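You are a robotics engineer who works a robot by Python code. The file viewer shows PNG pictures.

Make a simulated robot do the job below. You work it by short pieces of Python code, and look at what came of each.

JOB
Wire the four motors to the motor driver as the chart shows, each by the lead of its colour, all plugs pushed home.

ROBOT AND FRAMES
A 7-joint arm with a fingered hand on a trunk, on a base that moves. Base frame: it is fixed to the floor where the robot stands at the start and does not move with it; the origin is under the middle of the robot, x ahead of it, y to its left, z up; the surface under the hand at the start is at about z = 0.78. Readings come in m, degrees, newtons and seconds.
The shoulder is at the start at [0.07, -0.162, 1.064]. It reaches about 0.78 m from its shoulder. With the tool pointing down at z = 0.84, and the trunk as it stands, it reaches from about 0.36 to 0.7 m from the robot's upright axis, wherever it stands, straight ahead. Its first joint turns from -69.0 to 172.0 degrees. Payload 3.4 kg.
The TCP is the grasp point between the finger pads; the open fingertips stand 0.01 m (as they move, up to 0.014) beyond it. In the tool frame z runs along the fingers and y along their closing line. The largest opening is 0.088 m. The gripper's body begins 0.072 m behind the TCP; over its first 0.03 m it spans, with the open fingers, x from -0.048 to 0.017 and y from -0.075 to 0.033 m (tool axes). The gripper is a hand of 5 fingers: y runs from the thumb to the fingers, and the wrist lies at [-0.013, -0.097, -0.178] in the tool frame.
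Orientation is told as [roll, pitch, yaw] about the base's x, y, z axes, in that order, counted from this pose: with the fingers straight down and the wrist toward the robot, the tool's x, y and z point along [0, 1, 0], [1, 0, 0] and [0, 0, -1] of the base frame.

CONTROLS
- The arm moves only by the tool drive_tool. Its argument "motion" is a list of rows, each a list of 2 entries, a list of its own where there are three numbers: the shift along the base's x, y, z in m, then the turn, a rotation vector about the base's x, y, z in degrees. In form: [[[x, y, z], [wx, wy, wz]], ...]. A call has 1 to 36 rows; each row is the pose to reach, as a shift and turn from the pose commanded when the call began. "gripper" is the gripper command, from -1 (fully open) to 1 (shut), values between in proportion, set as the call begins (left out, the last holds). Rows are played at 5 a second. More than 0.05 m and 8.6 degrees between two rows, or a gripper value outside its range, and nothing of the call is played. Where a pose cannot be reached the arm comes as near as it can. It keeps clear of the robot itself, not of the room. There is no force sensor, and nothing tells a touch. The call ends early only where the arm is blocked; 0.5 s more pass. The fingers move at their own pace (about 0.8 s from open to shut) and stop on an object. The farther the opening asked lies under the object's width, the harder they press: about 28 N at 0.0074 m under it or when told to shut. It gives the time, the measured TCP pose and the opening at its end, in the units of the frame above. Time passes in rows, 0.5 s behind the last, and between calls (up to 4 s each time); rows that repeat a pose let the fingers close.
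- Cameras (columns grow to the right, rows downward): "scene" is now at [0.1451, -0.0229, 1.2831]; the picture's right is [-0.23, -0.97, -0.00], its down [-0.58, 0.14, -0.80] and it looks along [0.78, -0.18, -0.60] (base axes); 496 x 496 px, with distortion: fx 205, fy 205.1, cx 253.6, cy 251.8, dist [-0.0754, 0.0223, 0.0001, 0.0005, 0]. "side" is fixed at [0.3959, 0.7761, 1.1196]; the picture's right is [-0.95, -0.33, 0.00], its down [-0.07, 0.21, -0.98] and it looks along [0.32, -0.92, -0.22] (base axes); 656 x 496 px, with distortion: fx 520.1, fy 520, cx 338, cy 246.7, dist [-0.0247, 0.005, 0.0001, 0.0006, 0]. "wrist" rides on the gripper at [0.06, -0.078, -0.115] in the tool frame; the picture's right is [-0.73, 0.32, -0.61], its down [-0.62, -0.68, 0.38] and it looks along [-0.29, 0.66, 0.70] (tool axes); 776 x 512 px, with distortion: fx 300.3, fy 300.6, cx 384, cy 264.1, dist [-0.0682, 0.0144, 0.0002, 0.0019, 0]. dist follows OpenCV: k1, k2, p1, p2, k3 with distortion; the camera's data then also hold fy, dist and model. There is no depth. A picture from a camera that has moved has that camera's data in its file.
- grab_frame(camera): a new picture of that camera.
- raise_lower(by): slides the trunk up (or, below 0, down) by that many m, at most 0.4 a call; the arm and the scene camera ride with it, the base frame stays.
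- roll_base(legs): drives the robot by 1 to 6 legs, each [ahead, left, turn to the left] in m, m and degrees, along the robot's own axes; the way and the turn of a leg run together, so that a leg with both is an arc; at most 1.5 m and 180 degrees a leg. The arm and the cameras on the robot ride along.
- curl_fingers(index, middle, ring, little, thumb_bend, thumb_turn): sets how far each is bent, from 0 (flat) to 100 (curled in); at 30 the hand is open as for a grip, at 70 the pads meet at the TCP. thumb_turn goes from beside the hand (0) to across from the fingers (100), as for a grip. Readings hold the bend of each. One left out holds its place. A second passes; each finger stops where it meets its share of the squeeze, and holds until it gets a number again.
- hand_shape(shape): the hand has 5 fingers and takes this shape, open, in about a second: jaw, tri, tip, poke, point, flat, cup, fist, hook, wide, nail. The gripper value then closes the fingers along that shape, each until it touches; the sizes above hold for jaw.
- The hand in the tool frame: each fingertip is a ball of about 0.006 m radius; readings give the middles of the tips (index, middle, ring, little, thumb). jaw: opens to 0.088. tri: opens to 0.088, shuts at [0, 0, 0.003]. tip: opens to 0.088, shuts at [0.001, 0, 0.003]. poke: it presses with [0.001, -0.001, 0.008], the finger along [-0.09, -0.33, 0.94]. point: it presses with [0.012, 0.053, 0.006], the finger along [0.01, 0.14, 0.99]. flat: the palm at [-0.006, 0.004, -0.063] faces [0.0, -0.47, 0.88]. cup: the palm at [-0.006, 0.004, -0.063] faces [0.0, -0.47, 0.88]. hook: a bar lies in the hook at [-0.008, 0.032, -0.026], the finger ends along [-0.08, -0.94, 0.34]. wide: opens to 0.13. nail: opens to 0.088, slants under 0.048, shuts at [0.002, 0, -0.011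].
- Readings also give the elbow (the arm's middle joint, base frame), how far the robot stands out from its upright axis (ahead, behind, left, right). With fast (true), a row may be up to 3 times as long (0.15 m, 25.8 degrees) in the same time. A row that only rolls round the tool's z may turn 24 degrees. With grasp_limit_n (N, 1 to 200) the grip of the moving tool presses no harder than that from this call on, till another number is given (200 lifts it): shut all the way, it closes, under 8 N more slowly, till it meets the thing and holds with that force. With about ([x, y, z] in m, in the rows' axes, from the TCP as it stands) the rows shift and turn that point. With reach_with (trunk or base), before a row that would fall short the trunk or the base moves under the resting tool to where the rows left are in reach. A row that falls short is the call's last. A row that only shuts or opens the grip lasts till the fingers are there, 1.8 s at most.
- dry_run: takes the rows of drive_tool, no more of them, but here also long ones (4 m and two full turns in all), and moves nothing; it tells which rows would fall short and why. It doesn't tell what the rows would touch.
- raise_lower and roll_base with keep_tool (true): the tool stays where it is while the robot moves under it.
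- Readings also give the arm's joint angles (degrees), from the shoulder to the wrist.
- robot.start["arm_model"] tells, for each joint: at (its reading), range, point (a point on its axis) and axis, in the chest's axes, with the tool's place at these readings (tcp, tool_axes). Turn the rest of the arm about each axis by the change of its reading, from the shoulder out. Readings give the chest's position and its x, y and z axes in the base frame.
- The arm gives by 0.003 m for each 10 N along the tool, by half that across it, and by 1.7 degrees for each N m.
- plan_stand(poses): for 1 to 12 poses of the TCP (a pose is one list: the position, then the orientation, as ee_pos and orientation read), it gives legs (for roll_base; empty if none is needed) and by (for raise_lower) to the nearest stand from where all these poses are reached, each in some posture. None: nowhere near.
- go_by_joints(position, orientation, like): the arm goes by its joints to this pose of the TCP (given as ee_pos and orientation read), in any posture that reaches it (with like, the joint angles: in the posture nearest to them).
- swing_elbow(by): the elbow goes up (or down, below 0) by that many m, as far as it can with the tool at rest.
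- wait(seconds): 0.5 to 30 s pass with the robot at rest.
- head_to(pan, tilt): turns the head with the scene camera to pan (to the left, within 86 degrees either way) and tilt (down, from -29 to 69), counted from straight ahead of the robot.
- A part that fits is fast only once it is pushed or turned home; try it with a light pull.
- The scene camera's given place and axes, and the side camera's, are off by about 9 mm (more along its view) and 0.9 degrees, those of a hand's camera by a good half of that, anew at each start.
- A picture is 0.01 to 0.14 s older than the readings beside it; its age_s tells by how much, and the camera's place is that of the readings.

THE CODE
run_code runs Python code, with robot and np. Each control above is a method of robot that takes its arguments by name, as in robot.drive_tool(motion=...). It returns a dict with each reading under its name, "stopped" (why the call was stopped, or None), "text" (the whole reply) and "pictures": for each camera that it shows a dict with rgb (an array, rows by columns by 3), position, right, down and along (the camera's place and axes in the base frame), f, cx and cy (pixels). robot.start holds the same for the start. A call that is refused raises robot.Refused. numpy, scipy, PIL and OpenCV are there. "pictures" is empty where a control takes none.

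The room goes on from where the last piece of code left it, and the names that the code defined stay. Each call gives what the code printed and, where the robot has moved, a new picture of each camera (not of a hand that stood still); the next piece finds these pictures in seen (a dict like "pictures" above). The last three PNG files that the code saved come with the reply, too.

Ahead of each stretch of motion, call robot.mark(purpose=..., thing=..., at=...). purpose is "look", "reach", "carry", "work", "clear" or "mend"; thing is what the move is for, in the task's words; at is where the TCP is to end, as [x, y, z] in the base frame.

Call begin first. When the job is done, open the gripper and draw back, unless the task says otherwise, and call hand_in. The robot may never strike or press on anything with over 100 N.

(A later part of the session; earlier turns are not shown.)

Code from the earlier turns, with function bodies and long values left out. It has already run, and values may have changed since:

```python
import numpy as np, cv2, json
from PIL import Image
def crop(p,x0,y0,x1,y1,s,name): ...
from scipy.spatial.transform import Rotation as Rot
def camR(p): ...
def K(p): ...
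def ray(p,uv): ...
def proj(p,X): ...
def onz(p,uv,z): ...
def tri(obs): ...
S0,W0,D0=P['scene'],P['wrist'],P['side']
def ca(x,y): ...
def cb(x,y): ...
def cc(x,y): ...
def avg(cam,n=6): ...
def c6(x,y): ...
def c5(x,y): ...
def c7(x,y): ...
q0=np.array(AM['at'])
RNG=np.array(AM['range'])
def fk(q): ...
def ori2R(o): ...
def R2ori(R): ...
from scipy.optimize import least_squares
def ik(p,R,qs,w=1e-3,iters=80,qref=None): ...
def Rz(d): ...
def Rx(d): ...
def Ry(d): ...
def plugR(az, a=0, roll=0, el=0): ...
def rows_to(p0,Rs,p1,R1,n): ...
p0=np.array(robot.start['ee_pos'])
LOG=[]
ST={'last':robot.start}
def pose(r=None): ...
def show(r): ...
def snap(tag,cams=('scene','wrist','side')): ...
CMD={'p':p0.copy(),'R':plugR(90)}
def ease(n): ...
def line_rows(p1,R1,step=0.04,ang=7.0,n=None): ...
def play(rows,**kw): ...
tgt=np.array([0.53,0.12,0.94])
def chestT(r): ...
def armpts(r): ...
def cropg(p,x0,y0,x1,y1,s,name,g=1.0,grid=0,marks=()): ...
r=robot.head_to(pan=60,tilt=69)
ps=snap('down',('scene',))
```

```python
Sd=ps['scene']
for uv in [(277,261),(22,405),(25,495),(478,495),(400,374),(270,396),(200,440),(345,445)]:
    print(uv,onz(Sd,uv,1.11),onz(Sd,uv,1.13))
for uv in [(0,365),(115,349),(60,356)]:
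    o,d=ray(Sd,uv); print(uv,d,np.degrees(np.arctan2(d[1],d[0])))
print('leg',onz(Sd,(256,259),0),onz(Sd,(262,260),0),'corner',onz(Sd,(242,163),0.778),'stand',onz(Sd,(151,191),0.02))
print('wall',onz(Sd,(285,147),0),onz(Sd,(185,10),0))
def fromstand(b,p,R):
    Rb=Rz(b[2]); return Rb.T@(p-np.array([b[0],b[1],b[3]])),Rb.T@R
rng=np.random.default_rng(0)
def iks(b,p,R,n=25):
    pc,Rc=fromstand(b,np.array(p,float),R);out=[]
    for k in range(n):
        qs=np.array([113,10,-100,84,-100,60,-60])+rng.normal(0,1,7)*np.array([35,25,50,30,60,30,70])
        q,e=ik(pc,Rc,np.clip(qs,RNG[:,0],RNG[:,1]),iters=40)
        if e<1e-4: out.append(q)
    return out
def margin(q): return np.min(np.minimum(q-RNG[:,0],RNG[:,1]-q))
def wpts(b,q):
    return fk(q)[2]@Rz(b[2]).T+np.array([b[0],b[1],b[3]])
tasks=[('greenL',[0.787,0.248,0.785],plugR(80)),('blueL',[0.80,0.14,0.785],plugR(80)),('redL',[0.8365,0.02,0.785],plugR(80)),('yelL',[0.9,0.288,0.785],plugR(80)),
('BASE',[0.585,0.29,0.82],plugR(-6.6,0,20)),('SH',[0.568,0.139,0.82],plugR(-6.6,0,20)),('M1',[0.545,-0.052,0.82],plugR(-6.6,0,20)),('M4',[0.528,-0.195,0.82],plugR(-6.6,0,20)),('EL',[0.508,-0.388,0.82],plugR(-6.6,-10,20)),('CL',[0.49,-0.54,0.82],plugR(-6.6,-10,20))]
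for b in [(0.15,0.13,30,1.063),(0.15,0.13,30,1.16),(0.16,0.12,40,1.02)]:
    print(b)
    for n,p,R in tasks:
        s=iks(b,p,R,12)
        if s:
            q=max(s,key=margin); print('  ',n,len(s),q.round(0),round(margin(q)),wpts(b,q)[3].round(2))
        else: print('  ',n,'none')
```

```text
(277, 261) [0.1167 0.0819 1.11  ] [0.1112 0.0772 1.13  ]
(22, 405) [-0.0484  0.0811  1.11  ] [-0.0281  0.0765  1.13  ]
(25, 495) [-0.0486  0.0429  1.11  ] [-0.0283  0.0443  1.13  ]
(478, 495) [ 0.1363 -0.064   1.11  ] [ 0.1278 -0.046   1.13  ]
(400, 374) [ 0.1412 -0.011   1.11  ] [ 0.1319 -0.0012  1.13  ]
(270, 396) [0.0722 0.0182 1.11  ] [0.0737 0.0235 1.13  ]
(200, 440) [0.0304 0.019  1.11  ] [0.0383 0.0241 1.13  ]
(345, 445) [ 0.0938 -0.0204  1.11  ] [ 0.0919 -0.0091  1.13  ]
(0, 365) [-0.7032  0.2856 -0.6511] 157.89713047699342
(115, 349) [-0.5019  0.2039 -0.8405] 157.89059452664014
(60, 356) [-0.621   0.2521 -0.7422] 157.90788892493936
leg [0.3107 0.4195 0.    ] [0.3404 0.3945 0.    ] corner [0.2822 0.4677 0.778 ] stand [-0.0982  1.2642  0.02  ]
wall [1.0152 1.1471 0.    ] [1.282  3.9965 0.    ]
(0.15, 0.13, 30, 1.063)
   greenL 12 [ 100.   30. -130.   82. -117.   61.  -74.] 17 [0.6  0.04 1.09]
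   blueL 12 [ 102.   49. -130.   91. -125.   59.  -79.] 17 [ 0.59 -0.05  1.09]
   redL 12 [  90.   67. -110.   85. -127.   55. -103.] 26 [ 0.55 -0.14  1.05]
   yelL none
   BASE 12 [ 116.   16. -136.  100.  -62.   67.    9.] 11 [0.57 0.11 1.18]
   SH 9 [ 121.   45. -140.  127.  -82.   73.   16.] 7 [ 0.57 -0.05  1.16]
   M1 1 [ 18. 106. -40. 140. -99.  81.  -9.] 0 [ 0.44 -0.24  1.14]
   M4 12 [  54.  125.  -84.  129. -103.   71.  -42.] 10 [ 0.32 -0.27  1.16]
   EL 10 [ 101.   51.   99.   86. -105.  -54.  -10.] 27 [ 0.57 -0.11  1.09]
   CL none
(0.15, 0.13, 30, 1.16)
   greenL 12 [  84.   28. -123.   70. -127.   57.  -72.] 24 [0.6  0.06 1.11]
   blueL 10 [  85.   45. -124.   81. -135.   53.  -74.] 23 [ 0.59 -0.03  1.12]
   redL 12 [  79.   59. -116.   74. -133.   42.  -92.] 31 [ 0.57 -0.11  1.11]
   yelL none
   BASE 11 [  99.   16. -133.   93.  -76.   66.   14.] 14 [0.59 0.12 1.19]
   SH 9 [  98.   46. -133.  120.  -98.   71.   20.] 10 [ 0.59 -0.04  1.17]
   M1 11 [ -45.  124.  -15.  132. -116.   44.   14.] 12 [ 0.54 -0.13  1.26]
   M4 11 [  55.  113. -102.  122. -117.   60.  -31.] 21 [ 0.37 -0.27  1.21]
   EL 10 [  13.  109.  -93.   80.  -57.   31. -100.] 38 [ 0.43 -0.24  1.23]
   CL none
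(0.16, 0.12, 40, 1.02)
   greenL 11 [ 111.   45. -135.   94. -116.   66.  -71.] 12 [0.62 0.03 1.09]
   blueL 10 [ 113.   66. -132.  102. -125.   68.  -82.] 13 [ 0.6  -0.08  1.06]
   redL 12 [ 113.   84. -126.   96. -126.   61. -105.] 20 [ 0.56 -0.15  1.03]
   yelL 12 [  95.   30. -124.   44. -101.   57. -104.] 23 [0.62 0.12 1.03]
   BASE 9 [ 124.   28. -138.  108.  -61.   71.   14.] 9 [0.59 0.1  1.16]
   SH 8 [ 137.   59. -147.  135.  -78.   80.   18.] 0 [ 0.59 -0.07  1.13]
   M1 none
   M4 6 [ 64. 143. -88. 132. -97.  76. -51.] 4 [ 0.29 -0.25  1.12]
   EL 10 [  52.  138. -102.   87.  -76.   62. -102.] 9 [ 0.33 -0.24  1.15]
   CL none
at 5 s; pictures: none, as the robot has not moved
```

```python
# point-cloud model of the chart, and sphere model of the arm
def chart_cloud():
    L=[];yl,yr=-0.178,-0.592
    for y in np.linspace(yl,yr,42):
        dx=(y-yl)*0.02
        for s in np.linspace(0,1,30): L.append([0.262+s*0.152+dx,y,0.778+s*0.264])
    for y in (-0.262,-0.52):
        dx=(y-yl)*0.02
        for s in np.linspace(0,1,22): L.append([0.442-s*0.062+dx,y,0.78+s*0.195])
    return np.array(L)
CH=chart_cloud()
from scipy.spatial import cKDTree
CHT=cKDTree(CH)
HAND=[([-0.013,-0.063,-0.134],0.045),([-0.013,-0.045,-0.11],0.04),([-0.005,-0.01,-0.085],0.022),([-0.025,-0.01,-0.085],0.022),([0.0,0.02,-0.06],0.018),([-0.032,0.015,-0.06],0.018),([-0.035,0.025,-0.03],0.012),([-0.036,0.02,-0.01],0.01),([0.003,0.022,-0.03],0.012),([0,-0.03,-0.06],0.018),([0,-0.025,-0.03],0.012),([0.064,-0.086,-0.125],0.024)]
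def spheres(b,q):
    t,R,pts,axs=fk(q);Rb=Rz(b[2]);o=np.array([b[0],b[1],b[3]])
    pts=pts@Rb.T+o;t=Rb@t+o;R=Rb@R;S=[]
    for s in np.linspace(0,1,8): S.append((pts[1]+(pts[3]-pts[1])*s,0.062,'upper'))
    for s in np.linspace(0,1,8): S.append((pts[3]+(pts[5]-pts[3])*s,0.055,'fore'))
    for c,rad in HAND: S.append((t+R@np.array(c),rad,'hand'))
    return S
def clear(b,q):
    S=spheres(b,q);d=CHT.query(np.array([s[0] for s in S]))[0]-np.array([s[1] for s in S]);i=np.argmin(d);return round(float(d[i]),3),S[i][2]
def follow(b,q,path):
    out=[]
    for p,R in path:
        pc,Rc=fromstand(b,p,R);q,e=ik(pc,Rc,q);out.append((q,e))
    return out
from scipy.spatial.transform import Slerp
def interp(pa,Ra,pb,Rb,n):
    sl=Slerp([0,1],Rot.from_matrix([Ra,Rb]));return [(pa+(pb-pa)*s,sl(s).as_matrix()) for s in np.arange(1,n+1)/n]
print(follow((0,0,0,1.063),q0,interp(p0,plugR(90),tgt,plugR(83.4),20))[-1])
def report(b,tasks):
    print(b)
    for n,p,R in tasks:
        s=[q for q in iks(b,p,R,14) if q[5]>-30 and q[2]<60]
        if s:
            q=max(s,key=margin); print('  ',n,len(s),q.round(0),round(margin(q)),wpts(b,q)[3].round(2),clear(b,q),'range',min(clear(b,x)[0] for x in s),max(clear(b,x)[0] for x in s))
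        else: print('  ',n,'none')
tasks=[('greenL',[0.787,0.248,0.785],plugR(80,5)),('blueL',[0.80,0.14,0.785],plugR(80,5)),('redL',[0.8365,0.02,0.785],plugR(80,5)),
('BASE',[0.585,0.29,0.82],plugR(-6.6,5,15)),('SH',[0.568,0.139,0.82],plugR(-6.6,5,15)),('M1',[0.545,-0.052,0.82],plugR(-6.6,5,15)),('M4',[0.528,-0.195,0.82],plugR(-6.6,5,0)),('EL',[0.495,-0.388,0.82],plugR(-6.6,-5,0)),('CL',[0.477,-0.54,0.82],plugR(-6.6,-10,0)),('front',[0.45,0.25,0.785],plugR(70,5))]
for b in [(0.19,0.09,12,1.063),(0.19,0.09,12,1.17),(0.19,0.09,12,1.28)]: report(b,tasks)
```

```text
(array([ 118.4061,   -3.6536, -115.8117,   84.5308,  -96.5583,   68.1935,  -83.1163]), np.float64(3.083145625024861e-06))
(0.19, 0.09, 12, 1.063)
   greenL 14 [  95.    3. -123.   70. -115.   60.  -74.] 21 [0.59 0.02 1.08] (0.09, 'upper') range 0.081 0.104
   blueL 12 [  90.   25. -111.   85. -129.   65.  -80.] 16 [ 0.6  -0.1   1.05] (0.047, 'upper') range 0.042 0.082
   redL 14 [  95.   39. -119.   85. -125.   51.  -90.] 28 [ 0.58 -0.17  1.07] (0.014, 'upper') range -0.0 0.045
   BASE 11 [ 112.  -18. -129.   78.  -55.   77.    8.] 4 [0.53 0.12 1.15] (0.109, 'upper') range 0.109 0.109
   SH 12 [ 119.    4. -133.  115.  -69.   66.   21.] 14 [0.57 0.   1.2 ] (0.097, 'upper') range 0.083 0.109
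   M1 10 [ 122.   46. -142.  142.  -96.   79.   18.] 2 [ 0.53 -0.22  1.16] (0.024, 'upper') range 0.018 0.033
   M4 none
   EL 7 [  33.  114.  -68.  122. -118.   79.  -49.] 2 [ 0.31 -0.35  1.16] (-0.029, 'fore') range -0.033 -0.029
   CL 9 [  36.  112.  -77.   87. -110.   64.  -82.] 17 [ 0.31 -0.35  1.14] (-0.035, 'fore') range -0.053 -0.035
   front none
(0.19, 0.09, 12, 1.17)
   greenL 14 [  77.   -0. -118.   55. -128.   56.  -75.] 23 [0.58 0.04 1.09] (0.126, 'upper') range 0.107 0.142
   blueL 12 [  79.   19. -118.   73. -136.   54.  -73.] 27 [ 0.59 -0.07  1.1 ] (0.093, 'upper') range 0.053 0.126
   redL 13 [  73.   35. -106.   72. -139.   47.  -91.] 25 [ 0.57 -0.15  1.09] (0.05, 'upper') range 0.021 0.1
   BASE 12 [  93.  -19. -131.   69.  -70.   75.   12.] 4 [0.54 0.13 1.16] (0.153, 'upper') range 0.15 0.155
   SH 12 [  98.    5. -134.  108.  -87.   68.   28.] 13 [0.59 0.01 1.2 ] (0.137, 'upper') range 0.12 0.152
   M1 11 [  96.   45. -139.  133. -115.   77.   24.] 4 [ 0.56 -0.21  1.17] (0.078, 'upper') range 0.069 0.094
   M4 none
   EL 9 [  46.  100.  -92.  113. -130.   75.  -41.] 6 [ 0.34 -0.36  1.19] (-0.011, 'fore') range -0.026 -0.011
   CL 12 [  48.   99.  -99.   78. -116.   55.  -73.] 26 [ 0.34 -0.36  1.18] (-0.013, 'fore') range -0.045 -0.013
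   front none
(0.19, 0.09, 12, 1.28)
   greenL none
   blueL 14 [  64.    8. -120.   45. -139.   40.  -74.] 25 [ 0.56 -0.01  1.13] (0.152, 'upper') range 0.117 0.175
   redL 14 [  59.   23. -104.   44. -142.   32.  -93.] 22 [ 0.56 -0.09  1.12] (0.11, 'upper') range 0.072 0.15
   BASE 11 [  68.  -21. -126.   46.  -90.   78.    5.] 2 [0.51 0.13 1.16] (0.214, 'upper') range 0.21 0.218
   SH 11 [  78.    5. -132.   91. -101.   70.   25.] 11 [0.58 0.   1.2 ] (0.189, 'upper') range 0.163 0.214
   M1 12 [  75.   41. -134.  115. -127.   72.   23.] 9 [ 0.56 -0.19  1.2 ] (0.11, 'fore') range 0.088 0.125
   M4 11 [  76.   53. -144.  114. -133.   77.   16.] 3 [ 0.52 -0.25  1.21] (0.054, 'fore') range 0.054 0.056
   EL 8 [  79.   79. -147.   95. -133.   57.  -24.] 0 [ 0.42 -0.33  1.24] (0.022, 'fore') range 0.022 0.022
   CL 11 [  63.   75. -146.   56.  -98.   32.  -64.] 1 [ 0.42 -0.33  1.22] (0.021, 'fore') range 0.021 0.021
   front none
at 5 s; pictures: none, as the robot has not moved
```

```python
SH=np.array([0.0697,-0.1611,0.0]);E0=np.array([0.0286,0,-0.3088]);Wz=np.array([0,0,-0.57])
tz,Rzz,_,_=fk(np.zeros(7));WT=Rzz.T@(SH+Wz-tz);print(WT)
_q4=np.linspace(11.6,144,400);_W=E0+Rot.from_euler('y',-_q4[:,None],degrees=True).apply(Wz-E0);_d=np.linalg.norm(_W,axis=1)
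PSI=np.radians(np.arange(-180,180,4.))
def aik(b,p,R):
    pc,Rc=fromstand(b,np.array(p,float),R);w=pc+Rc@WT-SH;d=np.linalg.norm(w)
    if d>_d.max() or d<_d.min(): return np.zeros((0,7)),np.zeros((0,3))
    q4=np.interp(d,_d[::-1],_q4[::-1]);R4=Ry(-q4);W=E0+R4@(Wz-E0)
    u=w/d;a=np.cross(W/np.linalg.norm(W),u);ang=np.arctan2(np.linalg.norm(a),W@u/np.linalg.norm(W))
    Ra=Rot.from_rotvec(np.outer(PSI,u))*Rot.from_rotvec(a/np.linalg.norm(a)*ang)
    e=-Ra.as_euler('YXZ',degrees=True)
    e2=np.c_[(e[:,0]+360)%360-180,180-e[:,1],(e[:,2]+360)%360-180]
    Rw=(Ra*Rot.from_matrix(R4)).inv()*Rot.from_matrix(Rc@Rzz.T)
    f=-Rw.as_euler('ZYZ',degrees=True)
    f2=np.c_[(f[:,0]+360)%360-180,-f[:,1],(f[:,2]+360)%360-180]
    el=(Ra.apply(E0)+SH)@Rz(b[2]).T+np.array([b[0],b[1],b[3]])
    Q=np.vstack([np.c_[x,np.full(len(e),q4),y] for x in (e,e2) for y in (f,f2)]);EL=np.vstack([el]*4)
    ok=np.all((Q>=RNG[:,0])&(Q<=RNG[:,1]),1);return Q[ok],EL[ok]
def margins(Q): return np.min(np.minimum(Q-RNG[:,0],RNG[:,1]-Q),1)
def armclear(b,p,R,EL):
    sh=Rz(b[2])@SH+np.array([b[0],b[1],b[3]]);w=np.array(p)+R@WT;s=np.linspace(0,1,8)[None,:,None]
    U=sh+(EL[:,None]-sh)*s;F=EL[:,None]+(w-EL[:,None])*s
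    return np.minimum(CHT.query(U)[0].min(1)-0.062,CHT.query(F)[0].min(1)-0.055)
def best(b,p,R,minc=0.02):
    Q,EL=aik(b,p,R)
    k=(Q[:,5]>-20)&(Q[:,2]<30)&(Q[:,1]<90) if len(Q) else []
    if not np.any(k): return None
    Q,EL=Q[k],EL[k];c=armclear(b,p,R,EL);m=margins(Q);m2=np.where(c>minc,m,m-100);i=np.argmax(m2)
    return m2[i],Q[i],EL[i],c[i]
print(aik((0,0,0,1.063),tgt,plugR(83.4))[0][:40].round(0))
tasks=[('gL',[0.787,0.248,0.785],plugR(80,5)),('bL',[0.80,0.14,0.785],plugR(80,5)),('rL',[0.8365,0.02,0.785],plugR(80,5)),('yL',[0.9,0.288,0.785],plugR(80,5)),
('BASE',[0.585,0.29,0.82],plugR(-6.6,5,30)),('SH',[0.568,0.139,0.82],plugR(-6.6,5,30)),('M1',[0.545,-0.052,0.82],plugR(-6.6,5,30)),('M3',[0.533,-0.147,0.82],plugR(-6.6,5,20)),('M4',[0.528,-0.195,0.82],plugR(-6.6,5,10)),('EL',[0.495,-0.388,0.82],plugR(-6.6,-10,10)),('CL',[0.477,-0.54,0.82],plugR(-6.6,-15,10)),('f70',[0.48,0.2,0.785],plugR(70,5)),('f90',[0.48,0.15,0.785],plugR(90,5)),('f0',[0.48,0.05,0.785],plugR(0,5))]
print([t[0] for t in tasks])
HS=[1.0,1.08,1.16,1.24,1.32,1.40,1.45]
for b3 in [(0.19,0.09,12),(0.16,0.13,40),(0.15,0.15,20),(0.15,0.15,30),(0.17,0.12,25),(0.19,0.09,0),(0.1,0.1,10),(0.05,0.1,20),(0.15,0,0)]:
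    row=[]
    for n,p,R in tasks:
        res=[(best(b3+(h,),p,R),h) for h in HS];res=[(x[0],h) for x,h in res if x]
        row.append('%s:%d@%.2f'%((n,)+max(res)) if res else n+':--')
    print(b3,' '.join(row))
```

```text
[-0.0122 -0.0968 -0.1776]
[[ 135.  -17. -140.   84.  110.  -44.   93.]
 [ 134.  -15. -138.   84.  106.  -46.   95.]
 [ 132.  -13. -135.   84.  103.  -49.   96.]
 [ 130.  -12. -132.   84.   99.  -52.   96.]
 [ 128.  -10. -129.   84.   96.  -55.   97.]
 [ 126.   -8. -127.   84.   93.  -58.   97.]
 [ 124.   -7. -124.   84.   91.  -61.   97.]
 [ 122.   -6. -121.   84.   88.  -63.   97.]
 [ 120.   -4. -118.   84.   85.  -66.   97.]
 [ 118.   -3. -115.   84.   83.  -69.   97.]
 [ 115.   -2. -112.   84.   80.  -72.   96.]
 [ 113.   -1. -109.   84.   77.  -75.   96.]
 [ 111.   -1. -106.   84.   75.  -78.   95.]
 [ 108.   -0. -102.   84.   72.  -80.   94.]
 [ 139.  -21. -146.   84.  118.  -38.   90.]
 [ 137.  -19. -143.   84.  114.  -41.   92.]
 [ 135.  -17. -140.   84.  -70.   44.  -87.]
 [ 134.  -15. -138.   84.  -74.   46.  -85.]
 [ 132.  -13. -135.   84.  -77.   49.  -84.]
 [ 130.  -12. -132.   84.  -81.   52.  -84.]
 [ 128.  -10. -129.   84.  -84.   55.  -83.]
 [ 126.   -8. -127.   84.  -87.   58.  -83.]
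 [ 124.   -7. -124.   84.  -89.   61.  -83.]
 [ 122.   -6. -121.   84.  -92.   63.  -83.]
 [ 120.   -4. -118.   84.  -95.   66.  -83.]
 [ 118.   -3. -115.   84.  -97.   69.  -83.]
 [ 115.   -2. -112.   84. -100.   72.  -84.]
 [ 113.   -1. -109.   84. -103.   75.  -84.]
 [ 111.   -1. -106.   84. -105.   78.  -85.]
 [ 108.   -0. -102.   84. -108.   80.  -86.]
 [ 139.  -21. -146.   84.  -62.   38.  -90.]
 [ 137.  -19. -143.   84.  -66.   41.  -88.]]
['gL', 'bL', 'rL', 'yL', 'BASE', 'SH', 'M1', 'M3', 'M4', 'EL', 'CL', 'f70', 'f90', 'f0']
(0.19, 0.09, 12) gL:23@1.16 bL:26@1.16 rL:28@1.16 yL:-- BASE:16@1.08 SH:29@1.45 M1:23@1.45 M3:23@1.45 M4:23@1.45 EL:41@1.40 CL:3@1.24 f70:16@1.40 f90:28@1.45 f0:11@1.45
(0.16, 0.13, 40) gL:24@1.32 bL:21@1.08 rL:39@1.32 yL:30@1.08 BASE:34@1.45 SH:30@1.45 M1:19@1.32 M3:19@1.45 M4:23@1.45 EL:51@1.32 CL:-89@1.08 f70:25@1.45 f90:32@1.45 f0:19@1.45
(0.15, 0.15, 20) gL:28@1.24 bL:27@1.16 rL:34@1.24 yL:-- BASE:26@1.40 SH:34@1.45 M1:30@1.45 M3:30@1.45 M4:30@1.45 EL:44@1.32 CL:-- f70:26@1.45 f90:29@1.45 f0:15@1.45
(0.15, 0.15, 30) gL:26@1.24 bL:23@1.16 rL:35@1.08 yL:26@1.00 BASE:30@1.45 SH:34@1.45 M1:24@1.45 M3:26@1.45 M4:29@1.45 EL:51@1.32 CL:-- f70:26@1.45 f90:31@1.45 f0:17@1.45
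(0.17, 0.12, 25) gL:27@1.24 bL:25@1.16 rL:31@1.08 yL:20@1.00 BASE:26@1.40 SH:32@1.45 M1:21@1.32 M3:21@1.45 M4:25@1.45 EL:48@1.32 CL:-- f70:23@1.45 f90:31@1.45 f0:14@1.45
(0.19, 0.09, 0) gL:11@1.00 bL:26@1.08 rL:33@1.16 yL:-- BASE:6@1.00 SH:22@1.40 M1:27@1.45 M3:25@1.45 M4:25@1.45 EL:34@1.40 CL:-72@1.24 f70:14@1.40 f90:25@1.40 f0:11@1.00
(0.1, 0.1, 10) gL:15@1.00 bL:31@1.08 rL:37@1.08 yL:-- BASE:14@1.16 SH:29@1.40 M1:40@1.45 M3:38@1.45 M4:33@1.45 EL:16@1.32 CL:-80@1.16 f70:17@1.40 f90:24@1.45 f0:10@1.40
(0.05, 0.1, 20) gL:-- bL:29@1.00 rL:24@1.00 yL:-- BASE:19@1.24 SH:32@1.40 M1:40@1.45 M3:38@1.45 M4:32@1.40 EL:-66@1.32 CL:-- f70:19@1.40 f90:24@1.45 f0:14@1.40
(0.15, 0, 0) gL:-- bL:3@1.00 rL:0@1.08 yL:-- BASE:-- SH:14@1.08 M1:32@1.45 M3:27@1.45 M4:21@1.45 EL:33@1.45 CL:13@1.32 f70:2@1.32 f90:15@1.32 f0:2@1.00
at 5 s; pictures: none, as the robot has not moved
```

```python
robot.mark(purpose='reach',thing='red lead',at=[0.82,0.03,0.87])
r=robot.head_to(pan=-25,tilt=48); ST['last']=r
r=robot.hand_shape(shape='tri'); ST['last']=r; show(r)
r=robot.roll_base(legs=[[0.15,0.15,0]]); ST['last']=r
print(r['text'])
ps=snap('way2')
```

```text
stopped None
time_s 7.6
ee_pos [0.5297, 0.1226, 0.9399]
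orientation [0.0, -0.2, -6.2]
gripper_width 0.0861
bend [31.0, 30.0, 92.0, 92.0, 30.0, 97.0]
fingertips [[0.0071, 0.0494, 0.0019], [-0.0069, 0.0498, 0.0031], [-0.0209, -0.0059, -0.0414], [-0.031, -0.0054, -0.0465], [-0.0002, -0.0502, 0.0019]]
joint angles [113.1, -1.8, -108.8, 84.4, -102.7, 74.6, -84.2]
elbow [0.3553, -0.124, 1.1761]
robot x, y, heading [-0.0012, -0.0009, 0.0]
chest position [0.0011, 0.0005, 1.0633]
time_s: 9.7
ee_pos: [0.6848, 0.2727, 0.9403]
orientation: [0.1, 0.0, -6.5]
gripper_width: 0.0861
shape: tri
bend: [31.0, 30.0, 95.0, 96.0, 30.0, 97.0]
fingertips: [[0.0071, 0.0494, 0.0019], [-0.0069, 0.0498, 0.0031], [-0.0208, -0.0062, -0.0467], [-0.0314, -0.007, -0.0524], [-0.0002, -0.0502, 0.0019]]
joint angles: [113.0, -1.8, -108.8, 84.4, -102.7, 74.6, -84.2]
elbow: [0.5095, 0.0245, 1.1782]
trunk travel left (down, up): [-0.551, 0.389]
robot x, y, heading: [0.1529, 0.1527, -0.2]
stands out: [0.594, 0.261, 0.261, 0.261]
chest position: [0.1544, 0.1507, 1.0632]
chest axes: [[1.0, -0.0033, -0.0014], [0.0033, 1.0, 0.0002], [0.0014, -0.0002, 1.0]]
head pan, tilt: [-24.9, 48.0]
at 10 s; pictures: scene, wrist, side
```

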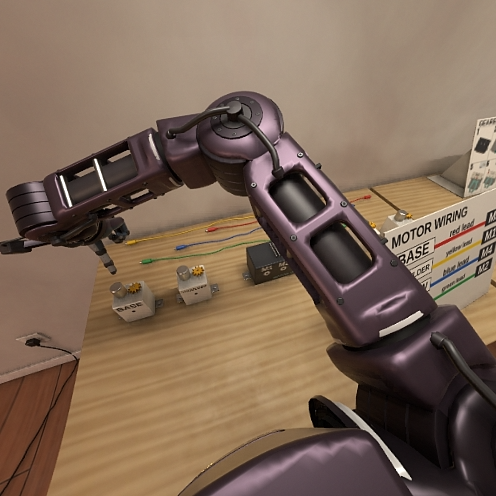

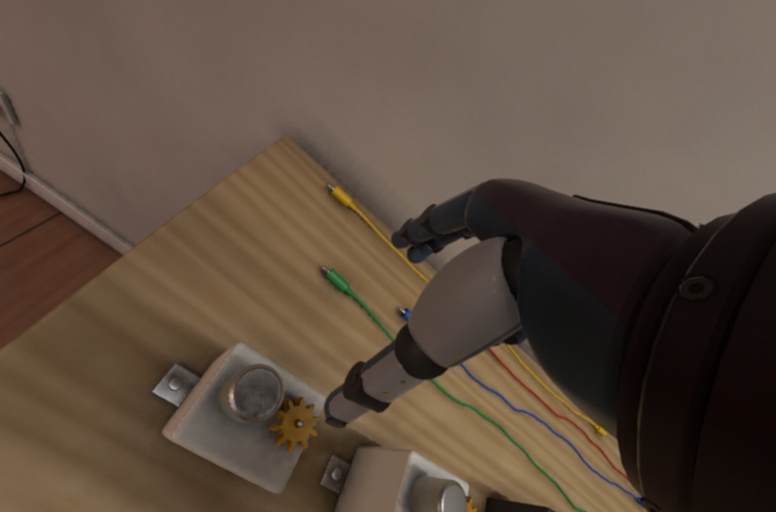

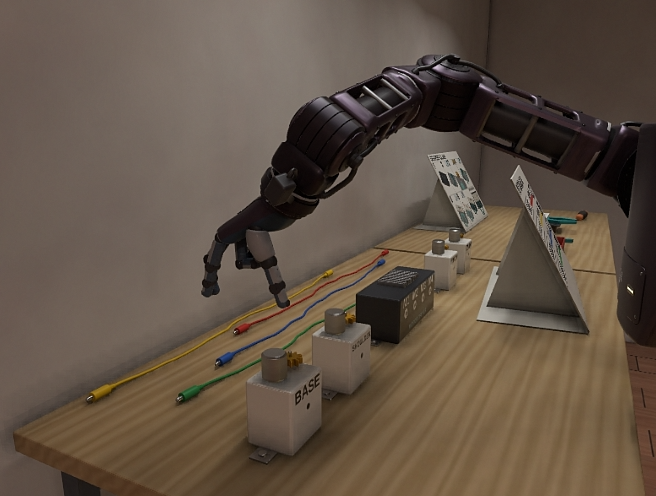

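```python
V={}
for tag,rd,pp_ in LOG:
    for c,p in pp_.items(): V[tag+'_'+c]=dict(p,rd=rd)
print(V.keys())
w=V['way2_wrist'];pp,RR=pose()
tipsW=[pp+RR@np.array(f) for f in ST['last']['fingertips']]
cropg(w,310,180,490,440,5,'a.png',0.7,10,[proj(w,t) for t in tipsW])
cropg(V['way2_side'],185,210,315,320,10,'b.png',0.6,10,[proj(V['way2_side'],t) for t in tipsW])
cropg(w,140,325,490,512,4.5,'c.png',0.8,20)
print(RR.T@(w['position']-pp),RR.T@camR(w))
```

```text
dict_keys(['start_scene', 'start_wrist', 'start_side', 'way1_scene', 'way1_wrist', 'way1_side', 'down_scene', 'way2_scene', 'way2_wrist', 'way2_side'])
[ 0.0597 -0.0786 -0.1133] [[-0.7265 -0.623  -0.2898]
 [ 0.3228 -0.6818  0.6564]
 [-0.6066  0.3833  0.6965]]
at 10 s; pictures: a.png, b.png, c.png
```

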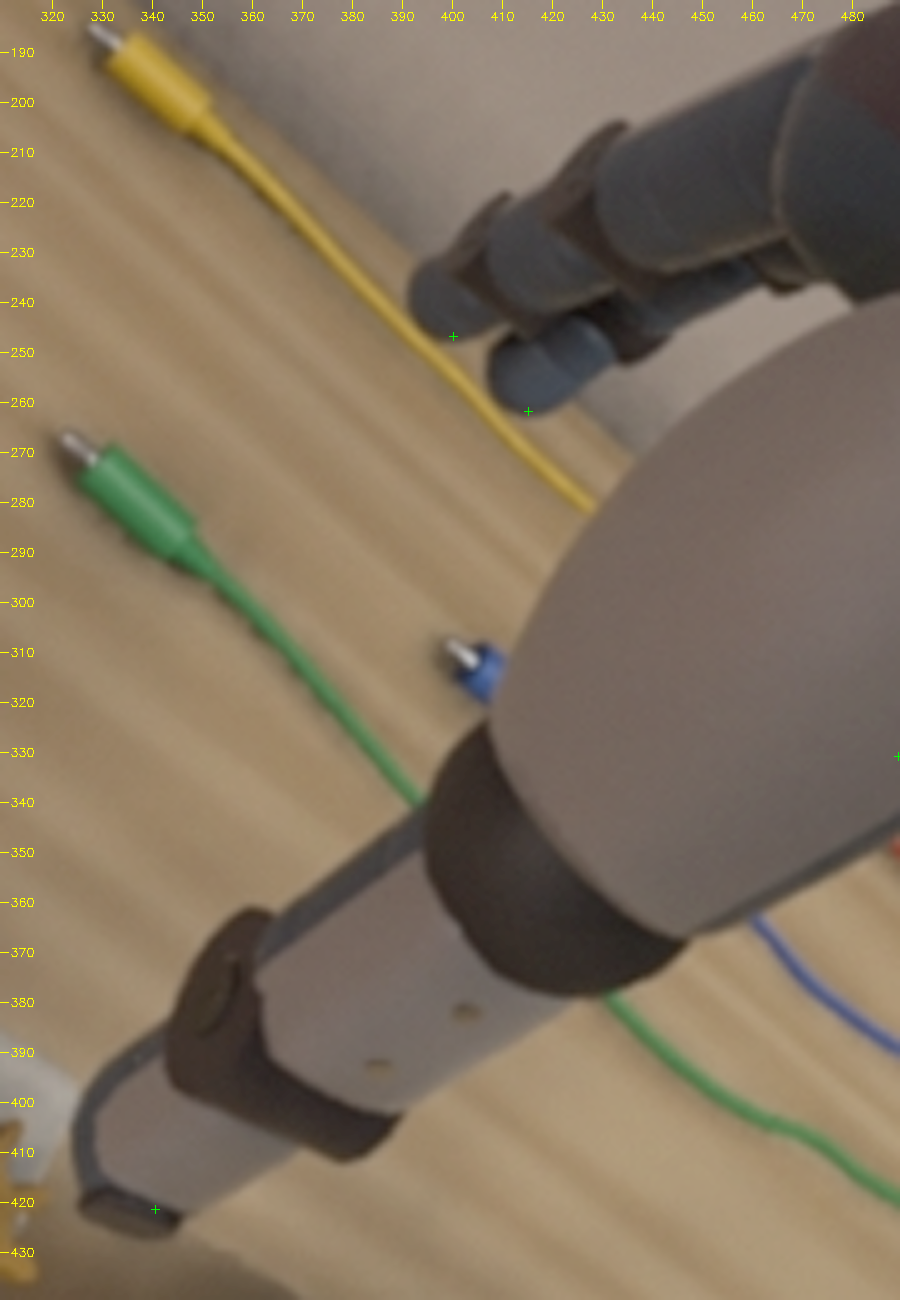

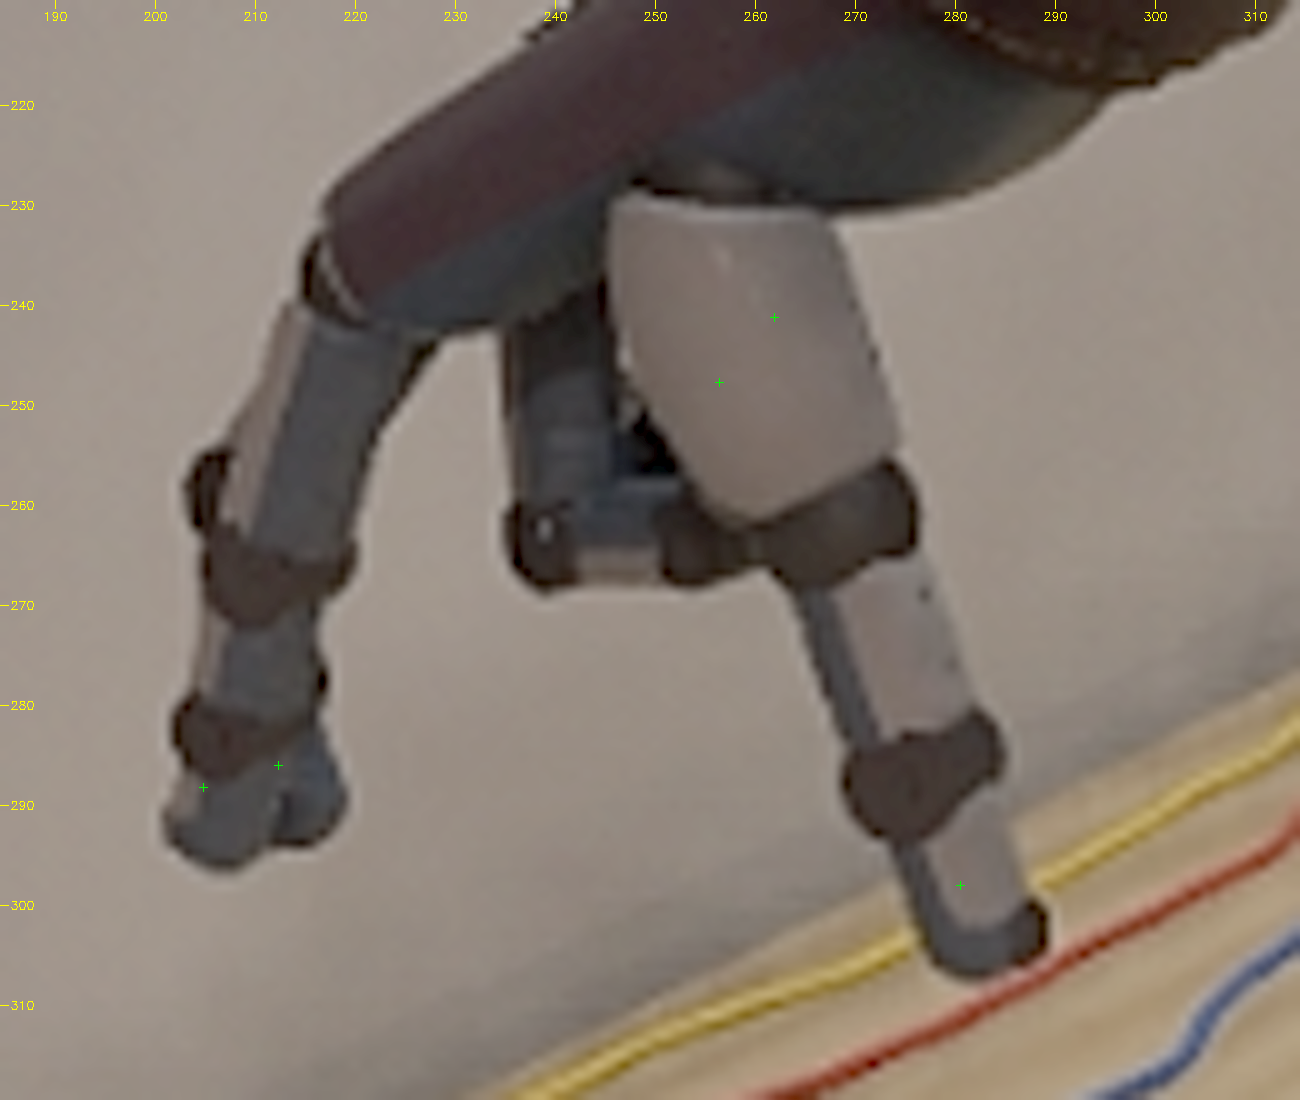

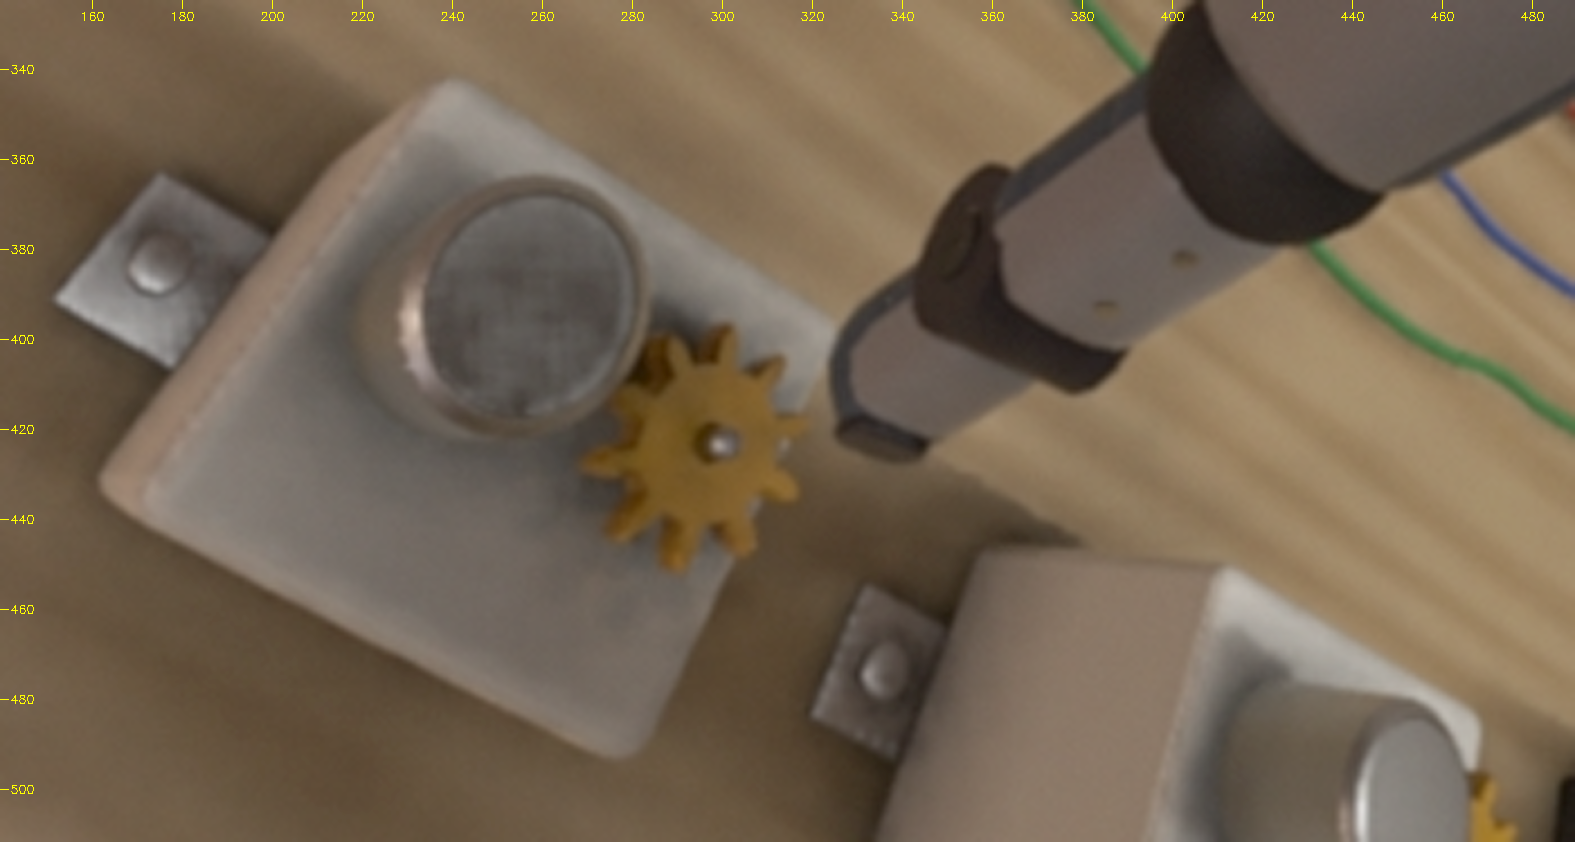

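```python
def cf(x0,y0,s): return lambda x,y:(x0+(x+.5)/s-.5,y0+(y+.5)/s-.5)
def blob(p,uv,rad=6,dark=True,frac=0.5):
    g=p['rgb'].astype(float).mean(2);u,v=uv
    for it in range(3):
        x0,y0=int(round(u))-rad,int(round(v))-rad
        c=g[y0:y0+2*rad+1,x0:x0+2*rad+1];yy,xx=np.mgrid[y0:y0+2*rad+1,x0:x0+2*rad+1]
        m=np.hypot(xx-u,yy-v)<=rad
        if dark:
            bg=np.percentile(c[m],70);wt=np.clip(bg-c-0.25*(bg-c[m].min()),0,None)*m
        else:
            bg=np.percentile(c[m],30);wt=np.clip(c-bg-0.25*(c[m].max()-bg),0,None)*m
        u,v=(wt*xx).sum()/wt.sum(),(wt*yy).sum()/wt.sum()
    return (float(u),float(v))
w1=cf(80,30,4);w2=cf(140,325,4.5)
OBS=[]  # (view, name, uv, sigma)
def ob(v,n,uv,s=0.5): OBS.append((v,n,tuple(uv),s))
ob('way1_wrist','BASE',blob(V['way1_wrist'],w1(267,527),7),.2);ob('way1_wrist','SH',blob(V['way1_wrist'],w1(893,1019),6),.2)
ob('start_wrist','BASE',blob(W0,cc(202,229),4),.2);ob('start_wrist','SH',blob(W0,cc(372,405),4),.2);ob('start_wrist','EL',blob(W0,cc(830,882),3),.3)
ob('start_side','BASE',blob(D0,c5(392,930),5),.2);ob('start_side','SH',blob(D0,c5(659,678),4),.2)
for n,uv in [('M1',(881,466)),('M2',(924,425)),('M3',(965,388)),('M4',(1001,353))]: ob('start_side',n,blob(D0,c5(*uv),5,False),.4)
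for n,uv in [('M1',(449,395)),('M2',(478,416)),('M3',(505,435)),('M4',(527,452))]: ob('way1_wrist',n,blob(V['way1_wrist'],uv,8,False),.4)
for n,uv in [('B_rt_f',(543,778)),('B_rt_b',(606,720)),('S_lt_f',(672,880)),('S_lt_b',(730,820)),('B_shaft',(531,342)),('S_shaft',(1146,877)),('B_cap',(378,146)),('S_cap',(1058,742)),('gtip',(767,320)),('ytip',(815,121)),('btip',(1052,526)),('rtip',(1322,672))]: ob('way1_wrist',n,w1(*uv))
for n,uv in [('B_lt_f',(53,298)),('B_lt_b',(161,173)),('B_cap',(532,301)),('B_shaft',(722,441)),('S_lt_f',(810,716)),('S_lt_b',(866,582))]: ob('way2_wrist',n,w2(*uv))
a2=cf(310,180,5)
for n,uv in [('gtip',(64,434)),('ytip',(92,26)),('btip',(448,643))]: ob('way2_wrist',n,a2(*uv))
for n,uv in [('B_lt_f',(185,1216)),('B_lt_b',(95,1188)),('S_lt_f',(503,899)),('B_cap',(220,670)),('S_cap',(524,461)),('B_shaft',(300,660))]: ob('start_side',n,c5(*uv))
for n,uv in [('gtip',(755,695)),('ytip',(128,700)),('btip',(1028,446)),('rtip',(1152,228))]: ob('start_side',n,c7(*uv))
for n,uv in [('B_cap',(258,127)),('S_cap',(435,312)),('B_rt_f',(257,323)),('B_rt_b',(275,309)),('S_lt_f',(295,368))]: ob('start_wrist',n,cc(*uv),.7)
TIPOBS=[('way2_wrist',0,(400.3,239.3),.5),('way2_wrist',1,(415.7,254),.5),('way2_wrist',4,(337,409),1.5),('way2_side',0,(206.6,290.8),.5),('way2_side',1,(213.3,288.7),.5),('way2_side',4,(282.3,301.6),.5)]
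a1=cf(340,40,5)
TIPOBS+=[('way1_side',0,a1(145,1160),.7),('way1_side',4,a1(513,1206),.7)]
for k in ['start_wrist','way1_wrist','way2_wrist']:
    pp,RR=pose(V[k]['rd']);print(k,RR.T@(V[k]['position']-pp),Rot.from_matrix(RR.T@camR(V[k])).as_rotvec(degrees=True))
print([(o[0],o[1],np.round(o[2],1)) for o in OBS[:15]])
```

```text
start_wrist [ 0.0599 -0.0783 -0.1143] [-39.2996  45.5444 136.1927]
way1_wrist [ 0.0612 -0.0768 -0.1152] [-39.2469  45.5367 136.3182]
way2_wrist [ 0.0597 -0.0786 -0.1133] [-39.3078  45.5943 136.1467]
[('way1_wrist', 'BASE', array([146.3, 161.6])), ('way1_wrist', 'SH', array([302.7, 284.4])), ('start_wrist', 'BASE', array([280.4, 141.3])), ('start_wrist', 'SH', array([348.5, 211.9])), ('start_wrist', 'EL', array([531.6, 402.4])), ('start_side', 'BASE', array([307.8, 405.6])), ('start_side', 'SH', array([361.4, 355. ])), ('start_side', 'M1', array([405.3, 312.9])), ('start_side', 'M2', array([414.2, 304.4])), ('start_side', 'M3', array([422.4, 296.9])), ('start_side', 'M4', array([430., 290.])), ('way1_wrist', 'M1', array([449.2, 393.5])), ('way1_wrist', 'M2', array([478.3, 414.9])), ('way1_wrist', 'M3', array([504.4, 434.1])), ('way1_wrist', 'M4', array([527.4, 451.6]))]
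at 10 s; pictures: none, as the robot has not moved
```

```python
CAMT=np.array([0.06,-0.0783,-0.1145]); CAMR=np.mean([Rot.from_matrix(pose(V[k]['rd'])[1].T@camR(V[k])).as_rotvec() for k in ['start_wrist','way1_wrist','way2_wrist']],0);CAMR=Rot.from_rotvec(CAMR).as_matrix()
def rv(v): return Rot.from_rotvec(v).as_matrix()
def pix(p,Xc):
    x=Xc[...,0]/Xc[...,2];y=Xc[...,1]/Xc[...,2];k1,k2,p1,p2,_=p['dist'];r2=x*x+y*y;f=1+k1*r2+k2*r2*r2
    return np.stack([p['f']*(x*f+2*p1*x*y+p2*(r2+2*x*x))+p['cx'],p['fy']*(y*f+p1*(r2+2*y*y)+2*p2*x*y)+p['cy']],-1)
def campose(p,off,loc=None):
    R=camR(p);o=np.array(p['position'],float)
    if loc is not None: o=o+loc[:3];R=rv(loc[3:])@R
    return o+R@off[:3],R@rv(off[3:])
names=sorted({o[1] for o in OBS if sum(q[1]==o[1] for q in OBS)>1})
X0=np.array([tri([(V[o[0]],o[2]) for o in OBS if o[1]==n])[0] for n in names])
wv=['start_wrist','way1_wrist','way2_wrist']
def res(x,pr=False):
    off={'wrist':x[:6],'side':x[6:12]};loc={k:x[12+6*i:18+6*i] for i,k in enumerate(wv)};X=x[12+6*len(wv):].reshape(-1,3);r=[]
    r+=list(x[:3]/0.005)+list(x[3:6]/0.009)+list(x[6:9]/0.009)+list(x[9:12]/0.016)
    for k in wv: r+=list(loc[k][:3]/0.0005)+list(loc[k][3:]/0.001)
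    for v,n,uv,s in OBS:
        if n not in names: continue
        o,R=campose(V[v],off[v.split('_')[-1]],loc.get(v));e=pix(V[v],(X[names.index(n)]-o)@R)-uv;r+=list(e/s)
        if pr and np.abs(e).max()>0.6: print(v,n,e.round(2))
    for v,i,uv,s in TIPOBS:
        wk=v.split('_')[0]+'_wrist';o,R=campose(V[wk],np.zeros(6),loc[wk]);Rt=R@CAMR.T;t=o-Rt@CAMT
        o,R=campose(V[v],off[v.split('_')[-1]],loc.get(v));e=pix(V[v],(t+Rt@np.array(V[v]['rd']['fingertips'][i])-o)@R)-uv;r+=list(e/s)
        if pr: print(v,i,e.round(2))
    return np.array(r)
s=least_squares(res,np.r_[np.zeros(12+6*len(wv)),X0.ravel()],x_scale=0.001,loss='soft_l1');res(s.x,True)
print('wrist off',s.x[:3],np.degrees(s.x[3:6]),'side',s.x[6:9],np.degrees(s.x[9:12]),s.cost)
print(s.x[12:30].reshape(-1,6))
PTS=dict(zip(names,s.x[12+6*len(wv):].reshape(-1,3)))
for n in names: print(n,PTS[n],Rz(6.6)@PTS[n])
OFF={'wrist':s.x[:6].copy(),'side':s.x[6:12].copy(),'scene':np.zeros(6)}
```

```text
way1_wrist B_cap [0.73 0.18]
way2_wrist B_cap [-1.25  0.09]
way2_wrist gtip [0.84 0.49]
start_side S_lt_f [ 0.8  -0.33]
start_wrist B_cap [ 0.67 -1.52]
start_wrist B_rt_b [0.44 0.69]
start_wrist S_lt_f [ 0.15 -1.12]
way2_wrist 0 [ 0.2  -0.65]
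way2_wrist 1 [-0.24 -0.06]
way2_wrist 4 [ 2.31 -1.35]
way2_side 0 [0.29 0.31]
way2_side 1 [1.1  0.24]
way2_side 4 [0.07 0.25]
way1_side 0 [0.6  0.17]
way1_side 4 [ 0.71 -0.57]
wrist off [-0.0001  0.0063 -0.    ] [ 0.1971 -0.1579 -0.5359] side [ 0.004  -0.0015  0.0033] [ 0.2112 -0.6282 -0.4805] 21.439091442417403
[[ 0.0001  0.0003  0.0001  0.0005 -0.0004  0.0003]
 [ 0.     -0.0005 -0.0005 -0.0002  0.0002  0.0002]
 [-0.0001  0.0001  0.0002 -0.0002  0.0001 -0.0005]]
BASE [0.6012 0.2872 0.8232] [0.5642 0.3544 0.8232]
B_cap [0.6366 0.298  0.8846] [0.5981 0.3692 0.8846]
B_lt_b [0.6487 0.338  0.7793] [0.6056 0.4103 0.7793]
B_lt_f [0.6261 0.3407 0.7799] [0.5828 0.4104 0.7799]
B_rt_b [0.637  0.2266 0.7805] [0.6067 0.2983 0.7805]
B_rt_f [0.6127 0.2282 0.7823] [0.5824 0.2971 0.7823]
B_shaft [0.6331 0.2649 0.8729] [0.5984 0.3359 0.8729]
M1 [ 0.5664 -0.0523  0.8228] [0.5687 0.0132 0.8228]
M2 [ 0.5614 -0.1018  0.8227] [ 0.5694 -0.0366  0.8227]
M3 [ 0.5565 -0.1528  0.8217] [ 0.5704 -0.0879  0.8217]
M4 [ 0.5506 -0.2005  0.822 ] [ 0.57   -0.1359  0.822 ]
SH [0.585  0.1382 0.8236] [0.5652 0.2046 0.8236]
S_cap [0.621  0.1481 0.8848] [0.5998 0.2185 0.8848]
S_lt_b [0.6324 0.1891 0.7813] [0.6065 0.2606 0.7813]
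S_lt_f [0.6091 0.1917 0.7804] [0.583  0.2605 0.7804]
btip [0.801  0.1622 0.7861] [0.7771 0.2532 0.7861]
gtip [0.7905 0.27   0.7855] [0.7542 0.3591 0.7855]
rtip [0.8412 0.0441 0.7854] [0.8306 0.1405 0.7854]
ytip [0.8978 0.311  0.7849] [0.8561 0.4122 0.7849]
at 10 s; pictures: none, as the robot has not moved
```

```python
def toolpose(w):
    Rt=camR(w)@CAMR.T; return np.array(w['position'])-Rt@CAMT,Rt
def sync():
    w=robot.grab_frame(camera='wrist')['pictures']['wrist']; CMD['p'],CMD['R']=toolpose(w); return w
def standof(r=None):
    r=r or ST['last']; c=r['chest position']; return (c[0],c[1],r['robot x, y, heading'][2],c[2])
def snapv(tag,cams=('scene','wrist','side')):
    ps=snap(tag,cams)
    for c,p in ps.items(): V[tag+'_'+c]=dict(p,rd=ST['last'])
    return ps
sync();print(CMD['p'],R2ori(CMD['R']))
tgt=np.array([0.834,0.019,0.835]);Rg=plugR(81,6)
print(best(standof(),tgt,Rg),best(standof(),tgt-[0,0,0.047],Rg))
rows=line_rows(tgt,Rg);print(robot.dry_run(motion=rows)['text'])
r=play(rows,gripper=0.33);show(r)
ps=snapv('rh')
print(toolpose(ps['wrist'])[0],R2ori(toolpose(ps['wrist'])[1]))
cropg(ps['wrist'],270,250,450,410,8,'a.png',0.8,10)
cropg(ps['side'],190,220,330,350,9,'b.png',0.6,10)
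```

```text
[0.6845 0.2724 0.9392] [ 0.0663 -0.0335 -6.4478]
(np.float64(33.54296316064625), array([  95.3804,   25.5363, -113.457 ,   64.6022, -106.4742,   46.018 , -117.1087]), array([ 0.5129, -0.1211,  1.0791]), np.float64(0.03363504612321283)) (np.float64(36.65816202655385), array([  87.7029,   24.8908, -108.9553,   61.3763, -113.0748,   44.3418, -116.4232]), array([ 0.5141, -0.1171,  1.0422]), np.float64(0.031109762015100642))
every row is in reach
fingertips at the last pose, as now bent (base frame): [[0.883, 0.018, 0.834], [0.882, 0.004, 0.832], [0.824, -0.006, 0.88], [0.821, -0.016, 0.884], [0.784, 0.027, 0.834]]
stopped None
time_s 13.0
ee_pos [0.8339, 0.0195, 0.8363]
orientation [5.9, 0.0, -9.2]
gripper_width 0.0288
bend [57.0, 57.0, 95.0, 96.0, 57.0, 100.0]
fingertips [[0.0086, 0.0211, 0.0023], [-0.0072, 0.0215, 0.003], [-0.0208, -0.0062, -0.0467], [-0.0314, -0.007, -0.0524], [-0.0004, -0.0213, 0.0018]]
joint angles [97.3, 24.6, -118.0, 64.6, -104.1, 43.9, -115.8]
elbow [0.5143, -0.1177, 1.0904]
robot x, y, heading [0.153, 0.1527, -0.2]
chest position [0.1555, 0.1509, 1.0653]
[0.8336 0.0184 0.8347] [ 5.803   0.0342 -9.1234]
at 13 s; pictures: scene, wrist, side, a.png, b.png
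```

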